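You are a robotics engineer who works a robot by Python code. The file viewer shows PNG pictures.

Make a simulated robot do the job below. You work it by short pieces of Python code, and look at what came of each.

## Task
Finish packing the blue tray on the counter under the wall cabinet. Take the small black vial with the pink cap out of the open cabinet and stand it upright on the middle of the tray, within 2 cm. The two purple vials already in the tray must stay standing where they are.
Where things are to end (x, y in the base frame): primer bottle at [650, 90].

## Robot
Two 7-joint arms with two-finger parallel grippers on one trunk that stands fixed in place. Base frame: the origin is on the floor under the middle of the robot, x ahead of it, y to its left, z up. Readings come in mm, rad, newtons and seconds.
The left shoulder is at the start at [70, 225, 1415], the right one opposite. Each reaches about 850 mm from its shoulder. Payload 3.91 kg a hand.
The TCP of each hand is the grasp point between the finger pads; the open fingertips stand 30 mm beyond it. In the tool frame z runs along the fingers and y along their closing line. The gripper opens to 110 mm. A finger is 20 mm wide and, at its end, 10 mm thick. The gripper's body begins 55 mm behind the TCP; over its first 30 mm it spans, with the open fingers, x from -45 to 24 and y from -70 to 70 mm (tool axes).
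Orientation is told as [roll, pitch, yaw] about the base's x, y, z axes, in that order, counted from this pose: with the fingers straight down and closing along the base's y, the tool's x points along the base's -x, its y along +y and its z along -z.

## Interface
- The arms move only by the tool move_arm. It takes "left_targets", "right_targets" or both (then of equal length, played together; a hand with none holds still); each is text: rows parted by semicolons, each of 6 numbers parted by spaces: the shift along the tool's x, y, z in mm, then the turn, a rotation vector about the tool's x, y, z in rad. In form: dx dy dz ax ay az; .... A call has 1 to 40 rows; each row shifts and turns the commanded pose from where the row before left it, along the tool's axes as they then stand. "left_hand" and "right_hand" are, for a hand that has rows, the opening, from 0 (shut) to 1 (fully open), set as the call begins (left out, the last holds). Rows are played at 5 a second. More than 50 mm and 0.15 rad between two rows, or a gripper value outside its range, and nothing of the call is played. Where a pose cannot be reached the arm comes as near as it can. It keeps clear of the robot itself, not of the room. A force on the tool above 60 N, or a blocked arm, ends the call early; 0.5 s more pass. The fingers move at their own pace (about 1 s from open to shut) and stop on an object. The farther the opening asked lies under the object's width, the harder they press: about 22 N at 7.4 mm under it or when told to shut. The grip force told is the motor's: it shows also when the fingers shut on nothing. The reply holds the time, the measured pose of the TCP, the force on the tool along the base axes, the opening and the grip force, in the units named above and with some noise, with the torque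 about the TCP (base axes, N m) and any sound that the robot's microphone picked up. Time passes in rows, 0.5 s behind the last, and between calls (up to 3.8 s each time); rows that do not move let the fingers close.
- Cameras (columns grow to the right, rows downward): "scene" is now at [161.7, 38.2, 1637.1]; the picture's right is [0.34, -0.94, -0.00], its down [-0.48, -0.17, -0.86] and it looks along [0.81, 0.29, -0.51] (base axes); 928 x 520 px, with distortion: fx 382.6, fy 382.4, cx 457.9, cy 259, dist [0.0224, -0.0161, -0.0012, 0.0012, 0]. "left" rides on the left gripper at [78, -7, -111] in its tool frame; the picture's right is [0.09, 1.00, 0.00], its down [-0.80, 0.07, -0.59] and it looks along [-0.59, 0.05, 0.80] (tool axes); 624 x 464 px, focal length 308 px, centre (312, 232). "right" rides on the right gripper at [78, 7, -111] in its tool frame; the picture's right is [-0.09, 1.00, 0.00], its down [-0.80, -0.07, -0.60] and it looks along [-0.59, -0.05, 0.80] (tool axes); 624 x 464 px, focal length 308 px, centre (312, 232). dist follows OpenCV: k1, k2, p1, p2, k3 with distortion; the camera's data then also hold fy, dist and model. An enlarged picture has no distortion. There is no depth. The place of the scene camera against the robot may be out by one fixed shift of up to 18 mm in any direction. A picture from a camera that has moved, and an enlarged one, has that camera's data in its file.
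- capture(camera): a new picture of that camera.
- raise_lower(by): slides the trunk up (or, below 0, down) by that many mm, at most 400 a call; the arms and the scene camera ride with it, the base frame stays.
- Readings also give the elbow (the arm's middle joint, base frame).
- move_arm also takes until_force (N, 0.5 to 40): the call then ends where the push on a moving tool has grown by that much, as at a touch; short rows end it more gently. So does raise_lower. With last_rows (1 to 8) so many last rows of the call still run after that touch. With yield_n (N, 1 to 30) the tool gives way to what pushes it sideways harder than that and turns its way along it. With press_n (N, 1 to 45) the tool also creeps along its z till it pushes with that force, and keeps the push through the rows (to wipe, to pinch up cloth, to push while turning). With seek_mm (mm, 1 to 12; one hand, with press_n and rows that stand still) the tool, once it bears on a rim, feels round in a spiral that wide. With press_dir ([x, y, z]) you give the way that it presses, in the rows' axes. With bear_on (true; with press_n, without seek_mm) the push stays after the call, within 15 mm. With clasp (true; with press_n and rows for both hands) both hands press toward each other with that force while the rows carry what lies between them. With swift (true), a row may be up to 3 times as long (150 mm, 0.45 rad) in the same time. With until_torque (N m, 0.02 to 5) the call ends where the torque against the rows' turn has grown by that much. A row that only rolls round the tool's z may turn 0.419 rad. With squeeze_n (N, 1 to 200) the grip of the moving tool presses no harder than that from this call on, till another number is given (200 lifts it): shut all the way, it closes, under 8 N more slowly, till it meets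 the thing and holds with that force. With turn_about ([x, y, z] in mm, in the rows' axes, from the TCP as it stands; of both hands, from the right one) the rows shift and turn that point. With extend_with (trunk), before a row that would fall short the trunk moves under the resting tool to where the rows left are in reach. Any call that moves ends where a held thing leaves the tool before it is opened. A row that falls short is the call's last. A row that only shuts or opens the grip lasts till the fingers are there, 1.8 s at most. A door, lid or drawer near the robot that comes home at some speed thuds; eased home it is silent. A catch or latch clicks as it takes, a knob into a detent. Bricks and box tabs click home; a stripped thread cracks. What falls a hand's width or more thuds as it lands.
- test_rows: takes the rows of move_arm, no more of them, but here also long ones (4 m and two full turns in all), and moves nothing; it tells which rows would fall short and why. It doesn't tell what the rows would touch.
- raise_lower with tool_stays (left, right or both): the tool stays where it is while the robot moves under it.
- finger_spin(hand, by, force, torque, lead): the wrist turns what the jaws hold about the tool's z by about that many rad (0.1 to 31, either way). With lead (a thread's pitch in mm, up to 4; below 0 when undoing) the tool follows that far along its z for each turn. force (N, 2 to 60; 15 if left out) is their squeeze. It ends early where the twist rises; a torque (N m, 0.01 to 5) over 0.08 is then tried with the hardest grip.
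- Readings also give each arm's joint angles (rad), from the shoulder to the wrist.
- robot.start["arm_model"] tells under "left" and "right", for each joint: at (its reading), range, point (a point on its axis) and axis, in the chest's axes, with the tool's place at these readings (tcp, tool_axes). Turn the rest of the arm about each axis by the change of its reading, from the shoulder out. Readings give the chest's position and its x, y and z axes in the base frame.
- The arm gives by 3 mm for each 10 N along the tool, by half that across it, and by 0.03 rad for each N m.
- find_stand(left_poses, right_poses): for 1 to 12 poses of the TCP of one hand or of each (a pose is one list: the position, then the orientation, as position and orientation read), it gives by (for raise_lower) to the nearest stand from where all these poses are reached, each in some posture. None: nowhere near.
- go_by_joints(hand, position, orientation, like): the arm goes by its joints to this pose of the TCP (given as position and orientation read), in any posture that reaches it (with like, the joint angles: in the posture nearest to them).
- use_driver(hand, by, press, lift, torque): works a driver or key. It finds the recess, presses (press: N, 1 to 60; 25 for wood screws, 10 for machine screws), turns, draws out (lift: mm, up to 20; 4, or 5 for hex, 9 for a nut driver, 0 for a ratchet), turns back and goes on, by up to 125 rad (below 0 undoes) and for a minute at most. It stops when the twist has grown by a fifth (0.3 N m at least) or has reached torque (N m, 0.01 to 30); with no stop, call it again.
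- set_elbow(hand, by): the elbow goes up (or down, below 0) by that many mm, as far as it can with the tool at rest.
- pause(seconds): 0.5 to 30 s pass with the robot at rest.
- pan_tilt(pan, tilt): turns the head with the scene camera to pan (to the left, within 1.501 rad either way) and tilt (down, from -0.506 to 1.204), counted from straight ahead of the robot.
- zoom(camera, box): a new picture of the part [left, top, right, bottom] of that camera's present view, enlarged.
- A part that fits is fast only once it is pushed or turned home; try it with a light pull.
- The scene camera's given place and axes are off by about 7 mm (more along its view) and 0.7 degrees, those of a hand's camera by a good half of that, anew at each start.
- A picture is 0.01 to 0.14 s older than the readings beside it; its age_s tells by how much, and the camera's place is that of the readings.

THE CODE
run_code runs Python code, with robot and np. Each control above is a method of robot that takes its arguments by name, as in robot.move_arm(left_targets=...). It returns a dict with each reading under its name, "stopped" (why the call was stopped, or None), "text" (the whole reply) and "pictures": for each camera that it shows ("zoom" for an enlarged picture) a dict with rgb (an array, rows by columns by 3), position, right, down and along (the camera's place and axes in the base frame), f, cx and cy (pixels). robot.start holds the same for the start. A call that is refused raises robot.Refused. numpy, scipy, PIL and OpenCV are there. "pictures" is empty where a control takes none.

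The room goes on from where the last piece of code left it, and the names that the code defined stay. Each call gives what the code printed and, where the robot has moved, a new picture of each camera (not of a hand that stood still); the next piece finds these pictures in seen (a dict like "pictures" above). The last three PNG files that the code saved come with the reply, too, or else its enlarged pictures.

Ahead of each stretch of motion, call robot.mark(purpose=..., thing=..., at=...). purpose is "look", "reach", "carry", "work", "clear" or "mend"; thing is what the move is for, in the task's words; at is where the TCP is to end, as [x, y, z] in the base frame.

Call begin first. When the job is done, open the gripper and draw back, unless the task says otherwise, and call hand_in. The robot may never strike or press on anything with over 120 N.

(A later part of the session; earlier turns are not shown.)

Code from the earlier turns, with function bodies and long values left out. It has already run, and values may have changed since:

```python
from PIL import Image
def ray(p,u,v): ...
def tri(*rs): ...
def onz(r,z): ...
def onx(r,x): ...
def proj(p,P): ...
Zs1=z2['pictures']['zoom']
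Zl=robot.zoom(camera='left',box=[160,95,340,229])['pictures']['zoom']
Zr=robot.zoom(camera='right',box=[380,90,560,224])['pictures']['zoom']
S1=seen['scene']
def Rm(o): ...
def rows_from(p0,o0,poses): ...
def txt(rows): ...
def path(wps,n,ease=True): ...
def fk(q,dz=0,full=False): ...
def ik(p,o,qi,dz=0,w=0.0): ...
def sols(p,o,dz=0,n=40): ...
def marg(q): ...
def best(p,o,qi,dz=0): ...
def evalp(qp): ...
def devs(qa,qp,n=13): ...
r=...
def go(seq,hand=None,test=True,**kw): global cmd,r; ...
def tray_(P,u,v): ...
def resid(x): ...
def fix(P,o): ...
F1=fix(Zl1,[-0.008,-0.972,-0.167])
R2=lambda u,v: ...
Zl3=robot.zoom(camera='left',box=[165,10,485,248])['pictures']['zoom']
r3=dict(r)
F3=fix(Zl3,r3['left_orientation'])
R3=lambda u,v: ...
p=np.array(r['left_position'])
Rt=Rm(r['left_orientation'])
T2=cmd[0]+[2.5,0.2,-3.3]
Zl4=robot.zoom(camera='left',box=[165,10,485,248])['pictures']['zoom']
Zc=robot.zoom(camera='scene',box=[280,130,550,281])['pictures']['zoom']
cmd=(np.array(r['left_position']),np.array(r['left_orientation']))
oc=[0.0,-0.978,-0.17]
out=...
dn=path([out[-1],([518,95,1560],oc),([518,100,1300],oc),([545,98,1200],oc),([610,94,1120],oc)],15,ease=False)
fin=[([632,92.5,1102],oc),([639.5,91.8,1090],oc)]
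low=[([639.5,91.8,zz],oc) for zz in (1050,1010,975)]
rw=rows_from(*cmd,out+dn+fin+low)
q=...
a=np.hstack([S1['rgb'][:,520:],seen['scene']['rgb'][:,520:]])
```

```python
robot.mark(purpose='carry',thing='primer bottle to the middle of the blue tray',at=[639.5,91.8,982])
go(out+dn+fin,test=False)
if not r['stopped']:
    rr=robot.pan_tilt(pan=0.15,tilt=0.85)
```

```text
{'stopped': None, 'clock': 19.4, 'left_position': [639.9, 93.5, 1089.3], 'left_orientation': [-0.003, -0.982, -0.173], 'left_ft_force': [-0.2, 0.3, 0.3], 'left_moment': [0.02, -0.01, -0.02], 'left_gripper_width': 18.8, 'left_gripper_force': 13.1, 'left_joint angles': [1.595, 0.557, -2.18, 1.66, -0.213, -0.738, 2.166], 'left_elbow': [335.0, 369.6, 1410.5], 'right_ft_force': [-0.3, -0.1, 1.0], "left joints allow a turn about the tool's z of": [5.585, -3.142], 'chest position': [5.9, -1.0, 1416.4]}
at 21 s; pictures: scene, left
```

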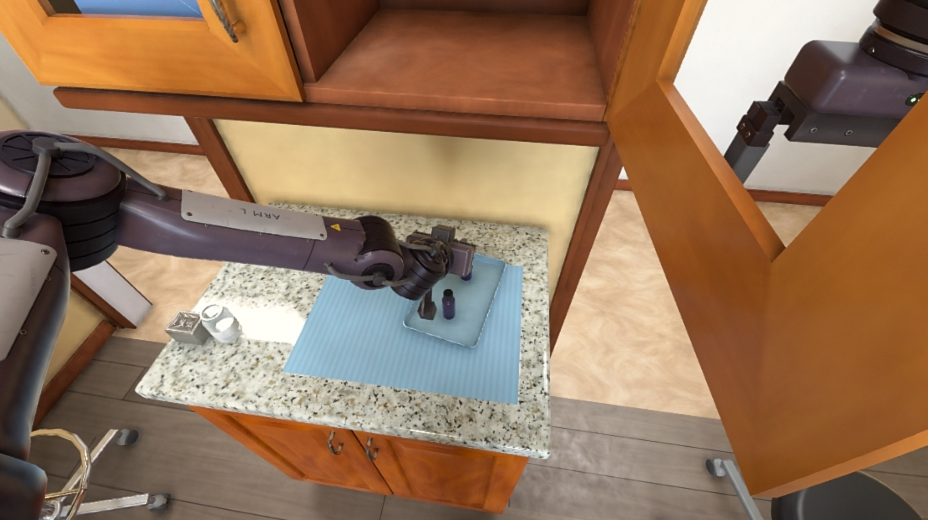

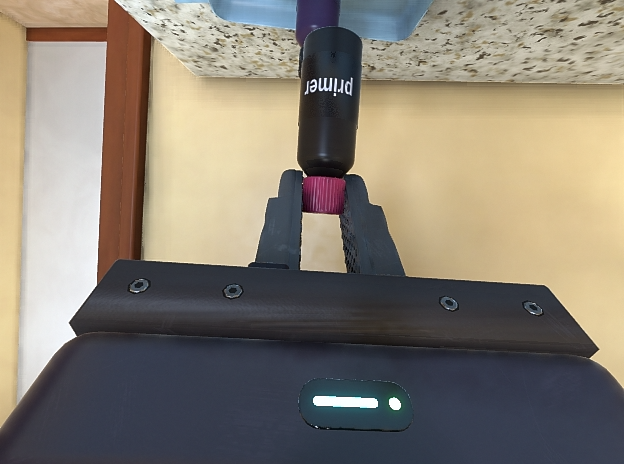

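```python
r5=dict(r)
Zr5=robot.zoom(camera='right',box=[380,90,560,224])['pictures']['zoom']
Zs5=robot.zoom(camera='scene',box=[330,215,580,355])['pictures']['zoom']
Zl5=robot.zoom(camera='left',box=[165,0,485,238])['pictures']['zoom']
Fl=fix(Zl,robot.start['left_orientation'])
print('near cap',tri(ray(Zs1,386,267),ray(Fl,262,233),ray(Zr,392,231)), tri(ray(Fl,262,233),ray(Zr,392,231)))
print('far cap',tri(ray(Zs1,467,116),ray(Fl,234,402),ray(Zr,307,408)))
for zz in (960,970,980): print(zz,onz(ray(Fl,262,233),zz),onz(ray(Fl,234,402),zz))
for zz in (890,900,910): 
    a=onz(ray(Fl,158,40),zz);b=onz(ray(Fl,359,450),zz);print(zz,a,b,(a+b)/2)
F5=fix(seen['left'],r['left_orientation'])
print('far-left tray corner',tri(ray(Fl,359,450),ray(F5,408,39)))
```

```text
near cap (array([602.1,  96.2, 980.4]), [5.3, 3.2, 3.9]) (array([602.4,  93.5, 984. ]), [2.0, 2.0])
far cap (array([710.6,  73.4, 982.7]), [5.0, 2.8, 3.3])
960 [611.2  88.4 960. ] [725.7  64.4 960. ]
970 [606.6  90.6 970. ] [719.1  67.1 970. ]
980 [602.   92.9 980. ] [712.5  69.7 980. ]
890 [531.2  21.2 890. ] [805.9 132.8 890. ] [668.55  77.   890.  ]
900 [528.4  24.2 900. ] [798.7 134.1 900. ] [663.55  79.15 900.  ]
910 [525.6  27.3 910. ] [791.6 135.3 910. ] [658.6  81.3 910. ]
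far-left tray corner (array([773.9, 140.1, 933.1]), [2.0, 2.0])
at 21 s; pictures: 079_zoom.png, 080_zoom.png, 081_zoom.png
```

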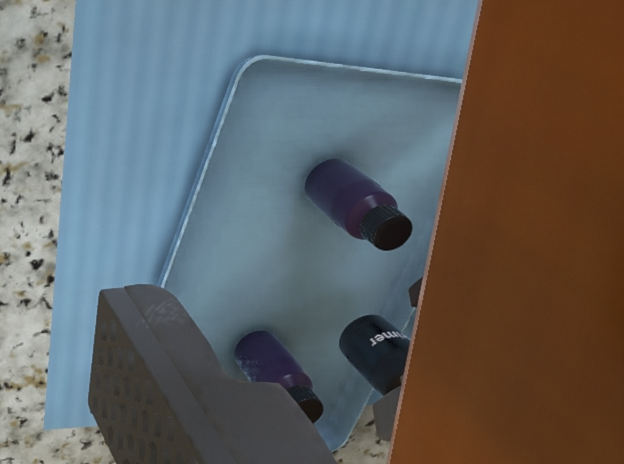

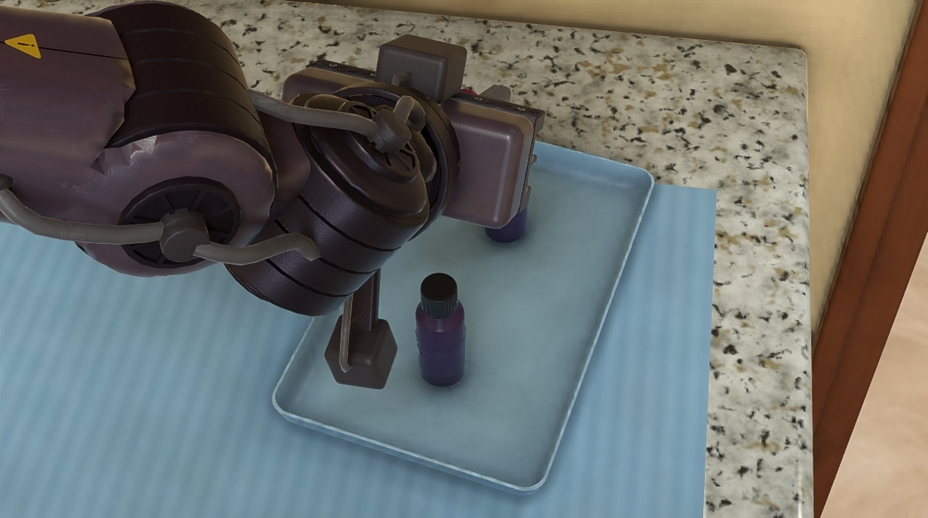

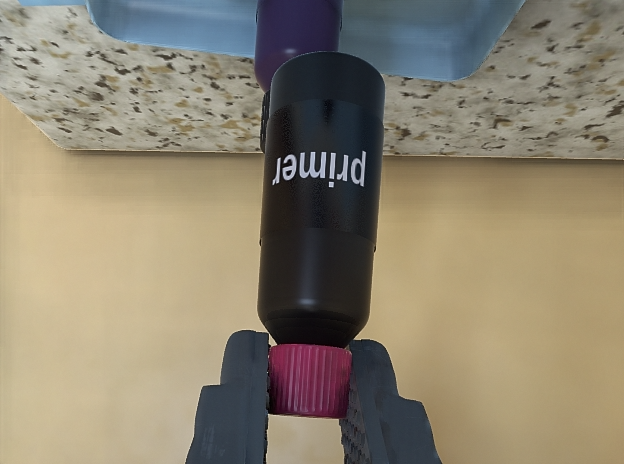

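```python
foot=np.array(r['left_position'])+[10.5,-1.7,-85];print(foot,proj(Zr5,foot))
du=np.array([368,343])-proj(Zr5,foot+[0,0,1.5]);print(du)
Fr=dict(Zr5);Fr['cx']+=du[0];Fr['cy']+=du[1]
print('near cap',tri(ray(Fl,262,233),ray(Fr,392.5,232)))
print('far cap',tri(ray(Fl,234,402),ray(Fr,307.5,409)))
print('near foot',tri(ray(Fl,289,177),ray(Fr,328,183)))
print('far foot',tri(ray(Fl,261,337),ray(Fr,256,351)))
print('corner',tri(ray(Fl,158,40),ray(Fr,247,60)))
G5=fix(Zl5,r['left_orientation'])
print('far-left',tri(ray(Fl,359,450),ray(G5,470,76)))
print('counter far right corner',tri(ray(G5,66,150),ray(Zs5,806,48)))
print('far vial cap side top',onx(ray(G5,262,150),705),onx(ray(G5,262,150),712),'body width',np.linalg.norm(onx(ray(G5,256,20),705)-onx(ray(G5,342,20),705)),onx(ray(G5,299,20),705))
```

```text
[ 650.4   91.8 1004.3] [389.2 325.2]
[-22.5  16.5]
near cap (array([594.6,  95.9, 993.1]), [1.2, 1.2])
far cap (array([698.7,  74.5, 996.5]), [2.3, 2.3])
near foot (array([594.8,  96.5, 916.2]), [0.0, 0.0])
far foot (array([700.4,  74.7, 919.8]), [0.7, 0.7])
corner (array([519.8,  32.7, 927.6]), [0.8, 0.8])
far-left (array([775.1, 139.3, 932.1]), [1.2, 1.2])
counter far right corner (array([ 890.5, -107.1,  912.1]), [3.3, 3.3])
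far vial cap side top [705.   65.9 995.8] [712.   64.5 992.7] body width 28.600699292150193 [705.   75.2 953.6]
at 21 s; pictures: none, as the robot has not moved
```

```python
cmd=(np.array(r['left_position']),np.array(oc))
robot.mark(purpose='carry',thing='primer bottle to the middle of the blue tray',at=[639.5,91,1000])
go(path([cmd,([639.5,91,1016],oc)],5),test=False)
Zr6=robot.zoom(camera='right',box=[380,90,560,224])['pictures']['zoom']
Zl6=robot.zoom(camera='left',box=[165,0,485,238])['pictures']['zoom']
```

```text
{'stopped': None, 'clock': 22.2, 'left_position': [641.9, 89.5, 1015.6], 'left_orientation': [-0.001, -0.982, -0.173], 'left_ft_force': [0.0, 0.2, -0.6], 'left_moment': [-0.01, -0.02, 0.0], 'left_gripper_width': 18.8, 'left_gripper_force': 12.7, 'left_joint angles': [1.386, 0.496, -2.161, 1.48, -0.019, -0.73, 2.007], 'left_elbow': [333.9, 353.8, 1354.1], 'right_ft_force': [0.4, 0.2, 0.4], "left joints allow a turn about the tool's z of": [5.411, -3.142], 'chest position': [5.3, -0.1, 1415.4]}
at 22 s; pictures: scene, left, 083_zoom.png, 084_zoom.png
```

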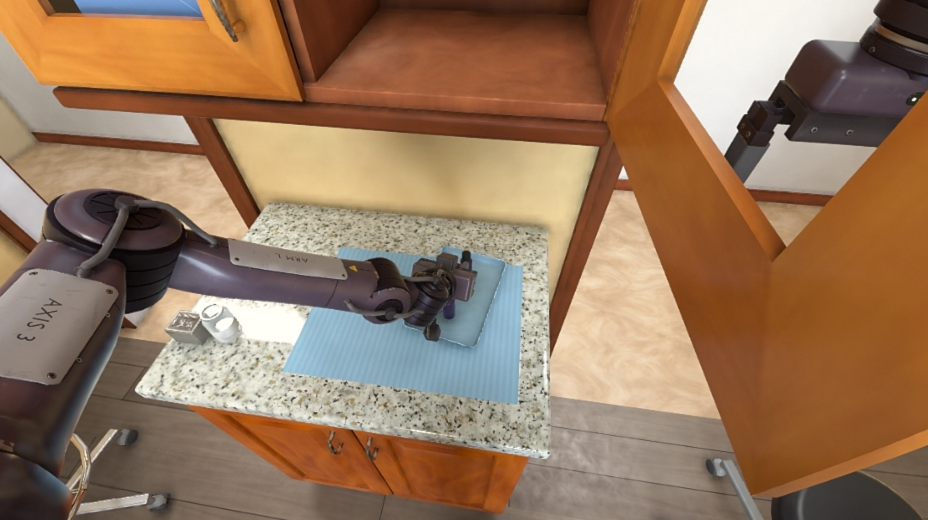

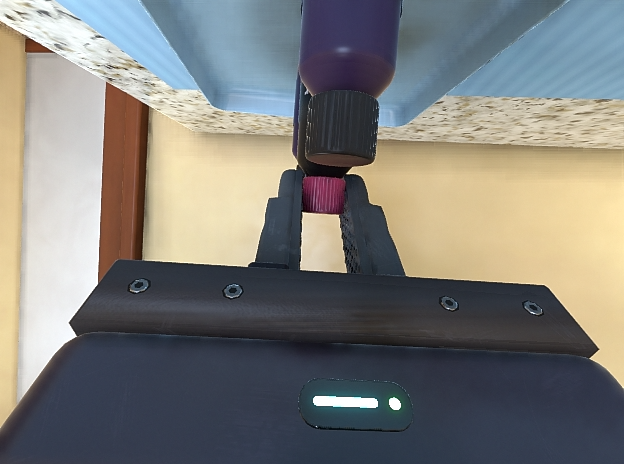

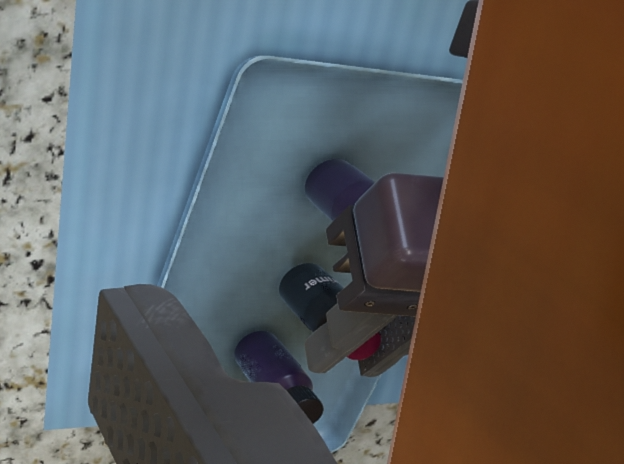

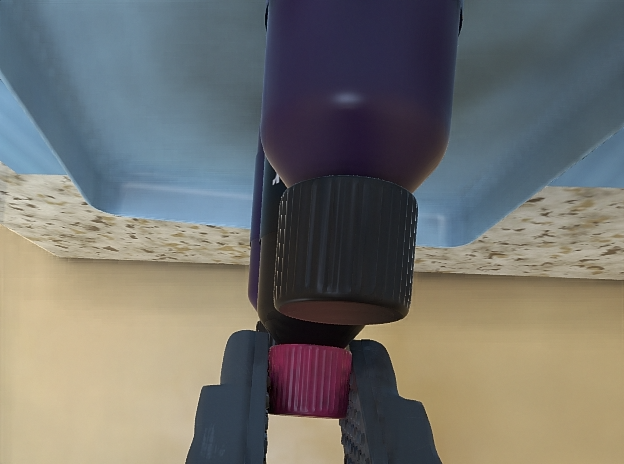

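```python
G6=fix(Zl6,r['left_orientation'])
c,e=tri(ray(G6,342,311),ray(Fl,262,233));print('near cap top',c,e,'cap width',np.linalg.norm(onx(ray(G6,275,260),c[0])-onx(ray(G6,414,270),c[0])))
print('far-left rim',tri(ray(Fl,359,450),ray(G5,470,76),ray(G6,465,245)))
print('counter corner',tri(ray(G5,66,150),ray(G6,60,257),ray(Zs5,806,48)))
for zz in (905,910,915,920): print(zz,onz(ray(Fl,289,177),zz))
p=np.array(r['left_position']);Rt=Rm(r['left_orientation'])
print('body corner',p+Rt@[25,0,-55],p+Rt@[25,0,-74],'finger root',p+Rt@[12,0,-45])
```

```text
near cap top [594.   97.9 997.2] [1.2, 1.2] cap width 20.108953229842665
far-left rim (array([775.1, 139.9, 931.8]), [1.8, 0.7, 1.1])
counter corner (array([ 890.2, -106.4,  912.9]), [2.7, 1.3, 4.0])
905 [599.3  94.3 905. ]
910 [597.3  95.3 910. ]
915 [595.3  96.2 915. ]
920 [593.3  97.2 920. ]
body corner [ 583.18   99.82 1025.35] [ 567.62  102.56 1035.91] finger root [ 598.48   97.13 1030.61]
at 22 s; pictures: none, as the robot has not moved
```

```python
cmd=(np.array(r['left_position']),np.array(r['left_orientation']))
dzs=np.cumsum([3,3,2.5,2,1.3,1.2,1.2,1.2,1.2,1.2,1.2,1.2])
go([(cmd[0]+[0,0,-d],cmd[1]) for d in dzs],test=False,until_force=2.0)
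Zr7=robot.zoom(camera='right',box=[380,90,560,224])['pictures']['zoom']
Zl7=robot.zoom(camera='left',box=[165,60,485,298])['pictures']['zoom']
```

```text
{'stopped': "stopped in row 9 (left hand): the force on the tool changed by as much as was asked; the commanded pose now lies on the row's line, as far along as the tool got", 'clock': 24.6, 'left_position': [640.9, 88.5, 1002.8], 'left_orientation': [-0.003, -0.982, -0.173], 'left_ft_force': [-0.1, 0.0, 0.6], 'left_moment': [0.0, -0.02, 0.01], 'left_gripper_width': 18.8, 'left_gripper_force': 12.9, 'left_joint angles': [1.353, 0.475, -2.168, 1.44, 0.012, -0.721, 1.993], 'left_elbow': [334.7, 347.8, 1344.7], 'right_ft_force': [0.6, 0.2, 0.2], "left joints allow a turn about the tool's z of": [5.411, -3.142], 'chest position': [5.3, -0.4, 1415.4]}
clock: 24.6
left_position: [640.9, 88.5, 1002.8]
left_orientation: [-0.003, -0.982, -0.173]
left_ft_force: [-0.1, 0.0, 0.6]
left_moment: [0.0, -0.02, 0.01]
left_gripper_width: 18.8
left_gripper_force: 12.9
left_joint angles: [1.353, 0.475, -2.168, 1.44, 0.012, -0.721, 1.993]
left_elbow: [334.7, 347.8, 1344.7]
right_position: [429.5, -225.9, 1411.7]
right_orientation: [0.001, 0.003, 0.001]
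right_ft_force: [0.6, 0.2, 0.2]
right_moment: [-0.01, 0.01, 0.0]
right_gripper_width: 110.0
right_gripper_force: 0.0
right_joint angles: [-0.328, 2.552, 0.773, 1.834, -1.45, 0.918, 2.452]
right_elbow: [166.4, -380.8, 1653.2]
left joints allow a turn about the tool's z of: [5.411, -3.142]
trunk travel left (down, up): [-910.0, 30.0]
chest position: [5.3, -0.4, 1415.4]
chest axes: [[1.0, 0.0, -0.0041], [0.0, 1.0, 0.0003], [0.0041, -0.0003, 1.0]]
head pan, tilt: [0.148, 0.85]
stopped in row 9 (left hand): the force on the tool changed by as much as was asked; the commanded pose now lies on the row's line, as far along as the tool got
at 25 s; pictures: scene, left, 087_zoom.png, 088_zoom.png
```

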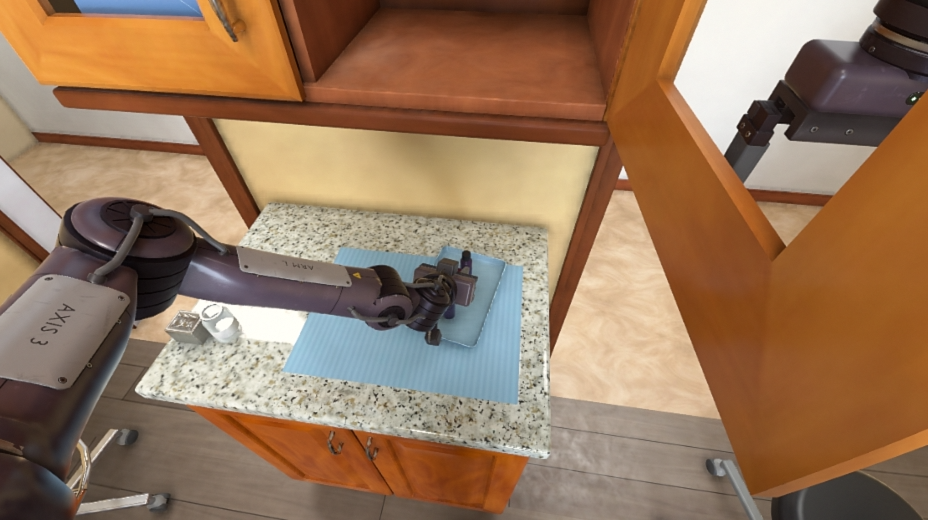

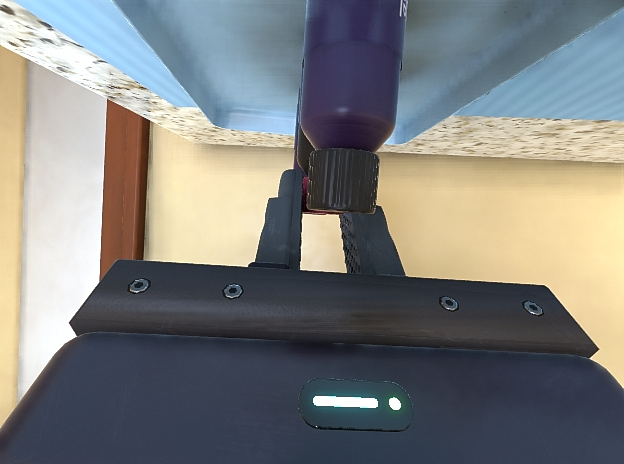

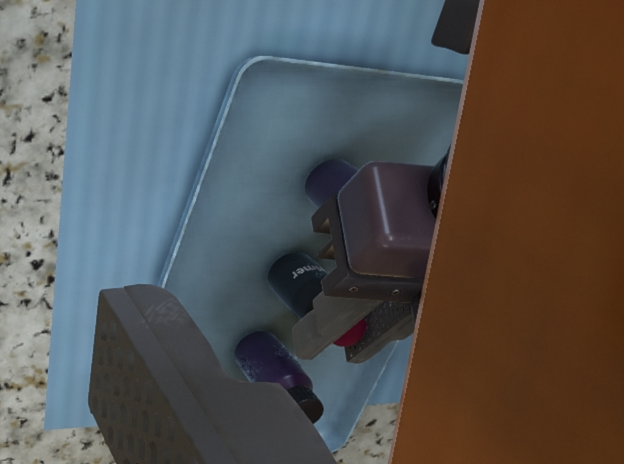

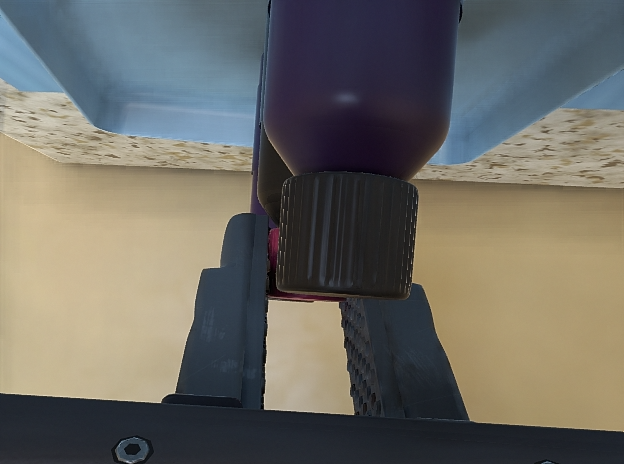

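```python
cmd=(np.array(r['left_position']),np.array(r['left_orientation']))
endp=[535,165,1150]
robot.mark(purpose='clear',thing='primer bottle',at=endp)
go([cmd],hand=0.55,test=False)
if r['left_gripper_width']>45:
    c=cmd[0]
    seq=[(c+[0,0,10],oc),(c+[-1,0,32],oc),(c+[-6,2,62],oc),(c+[-24,14,94],oc),(c+[-54,36,119],oc),(c+[-82,58,136],oc),(c+[-99,71,144],oc),(endp,oc)]
    go(seq,hand=1.0,test=False)
Zr8=robot.zoom(camera='right',box=[380,90,560,224])['pictures']['zoom']
Zs8=robot.zoom(camera='scene',box=[330,215,580,355])['pictures']['zoom']
```

```text
{'stopped': None, 'clock': 25.6, 'left_position': [640.4, 88.0, 1001.9], 'left_orientation': [-0.004, -0.976, -0.172], 'left_ft_force': [0.3, -0.1, 0.8], 'left_mean force': [-0.04, -0.03, 0.01], 'left_moment': [-0.01, -0.01, -0.02], 'left_gripper_width': 60.4, 'left_gripper_force': 0.1, 'left_joint angles': [1.353, 0.476, -2.164, 1.443, 0.009, -0.723, 1.993], 'left_elbow': [335.2, 345.9, 1346.5], 'right_ft_force': [1.2, -0.4, -0.2], "left joints allow a turn about the tool's z of": [5.411, -3.142], 'chest position': [5.3, -0.3, 1415.5]}
{'stopped': None, 'clock': 28.2, 'left_position': [534.9, 165.3, 1148.5], 'left_orientation': [-0.003, -0.975, -0.168], 'left_ft_force': [1.2, -0.1, -0.5], 'left_moment': [0.01, -0.03, 0.0], 'left_gripper_width': 109.5, 'left_gripper_force': 0.0, 'left_joint angles': [1.658, 1.056, -2.121, 2.169, -0.23, -0.846, 1.939], 'left_elbow': [232.2, 477.9, 1418.4], 'right_ft_force': [-0.2, 0.8, 0.8], "left joints allow a turn about the tool's z of": [5.236, -1.222], 'chest position': [4.9, 0.0, 1416.0]}
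at 28 s; pictures: scene, left, 092_zoom.png, 093_zoom.png
```

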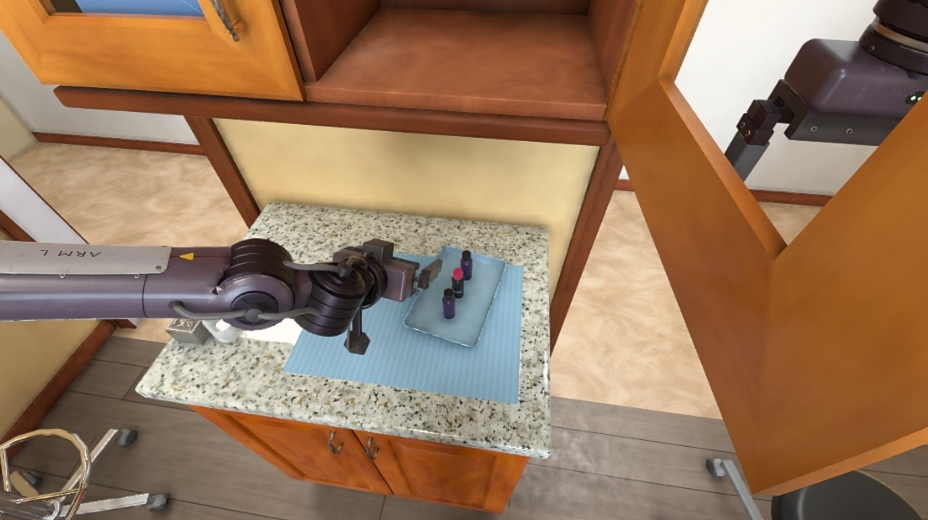

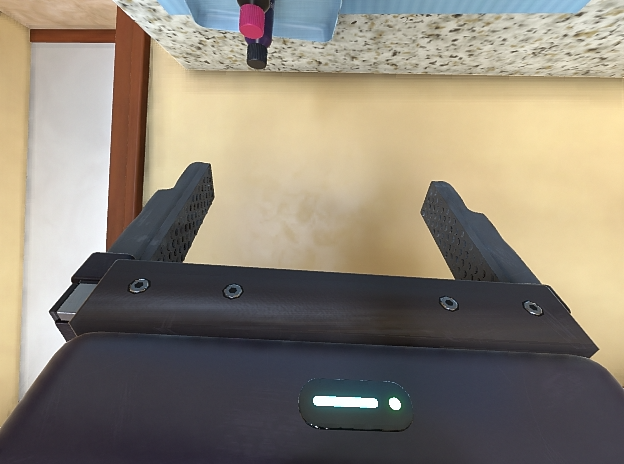

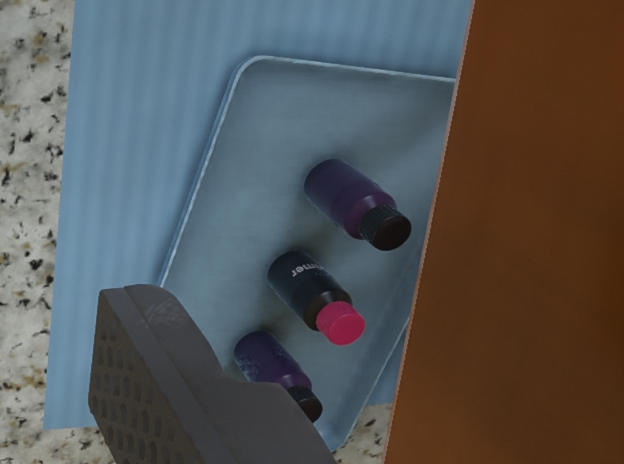

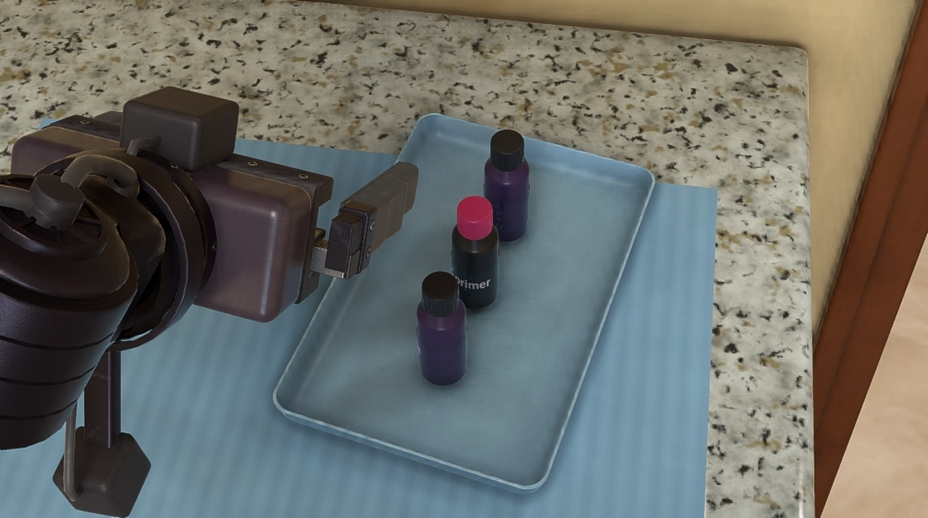

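```python
F8=fix(seen['left'],r['left_orientation']);Fr8=dict(Zr8);Fr8['cx']+=du[0];Fr8['cy']+=du[1]
print('primer cap',tri(ray(F8,252,31),ray(Fr8,346,328)))
print('far purple',tri(ray(F8,257,62),ray(Fr8,307,408)))
cs=[onz(ray(Zs8,*uv),930) for uv in ((277,410),(538,488),(651,173),(428,115))]
print('scene: tray middle',np.mean(cs,axis=0),'primer',onz(ray(Zs8,475,209),996.5))
```

```text
primer cap (array([644. ,  87.7, 998.1]), [2.4, 2.4])
far purple (array([693.1,  77.3, 998.4]), [1.9, 1.9])
scene: tray middle [638.98  86.92 930.  ] primer [640.3  88.3 996.5]
at 28 s; pictures: none, as the robot has not moved
```

Request:
hand_in()

```text
Handed in.
```

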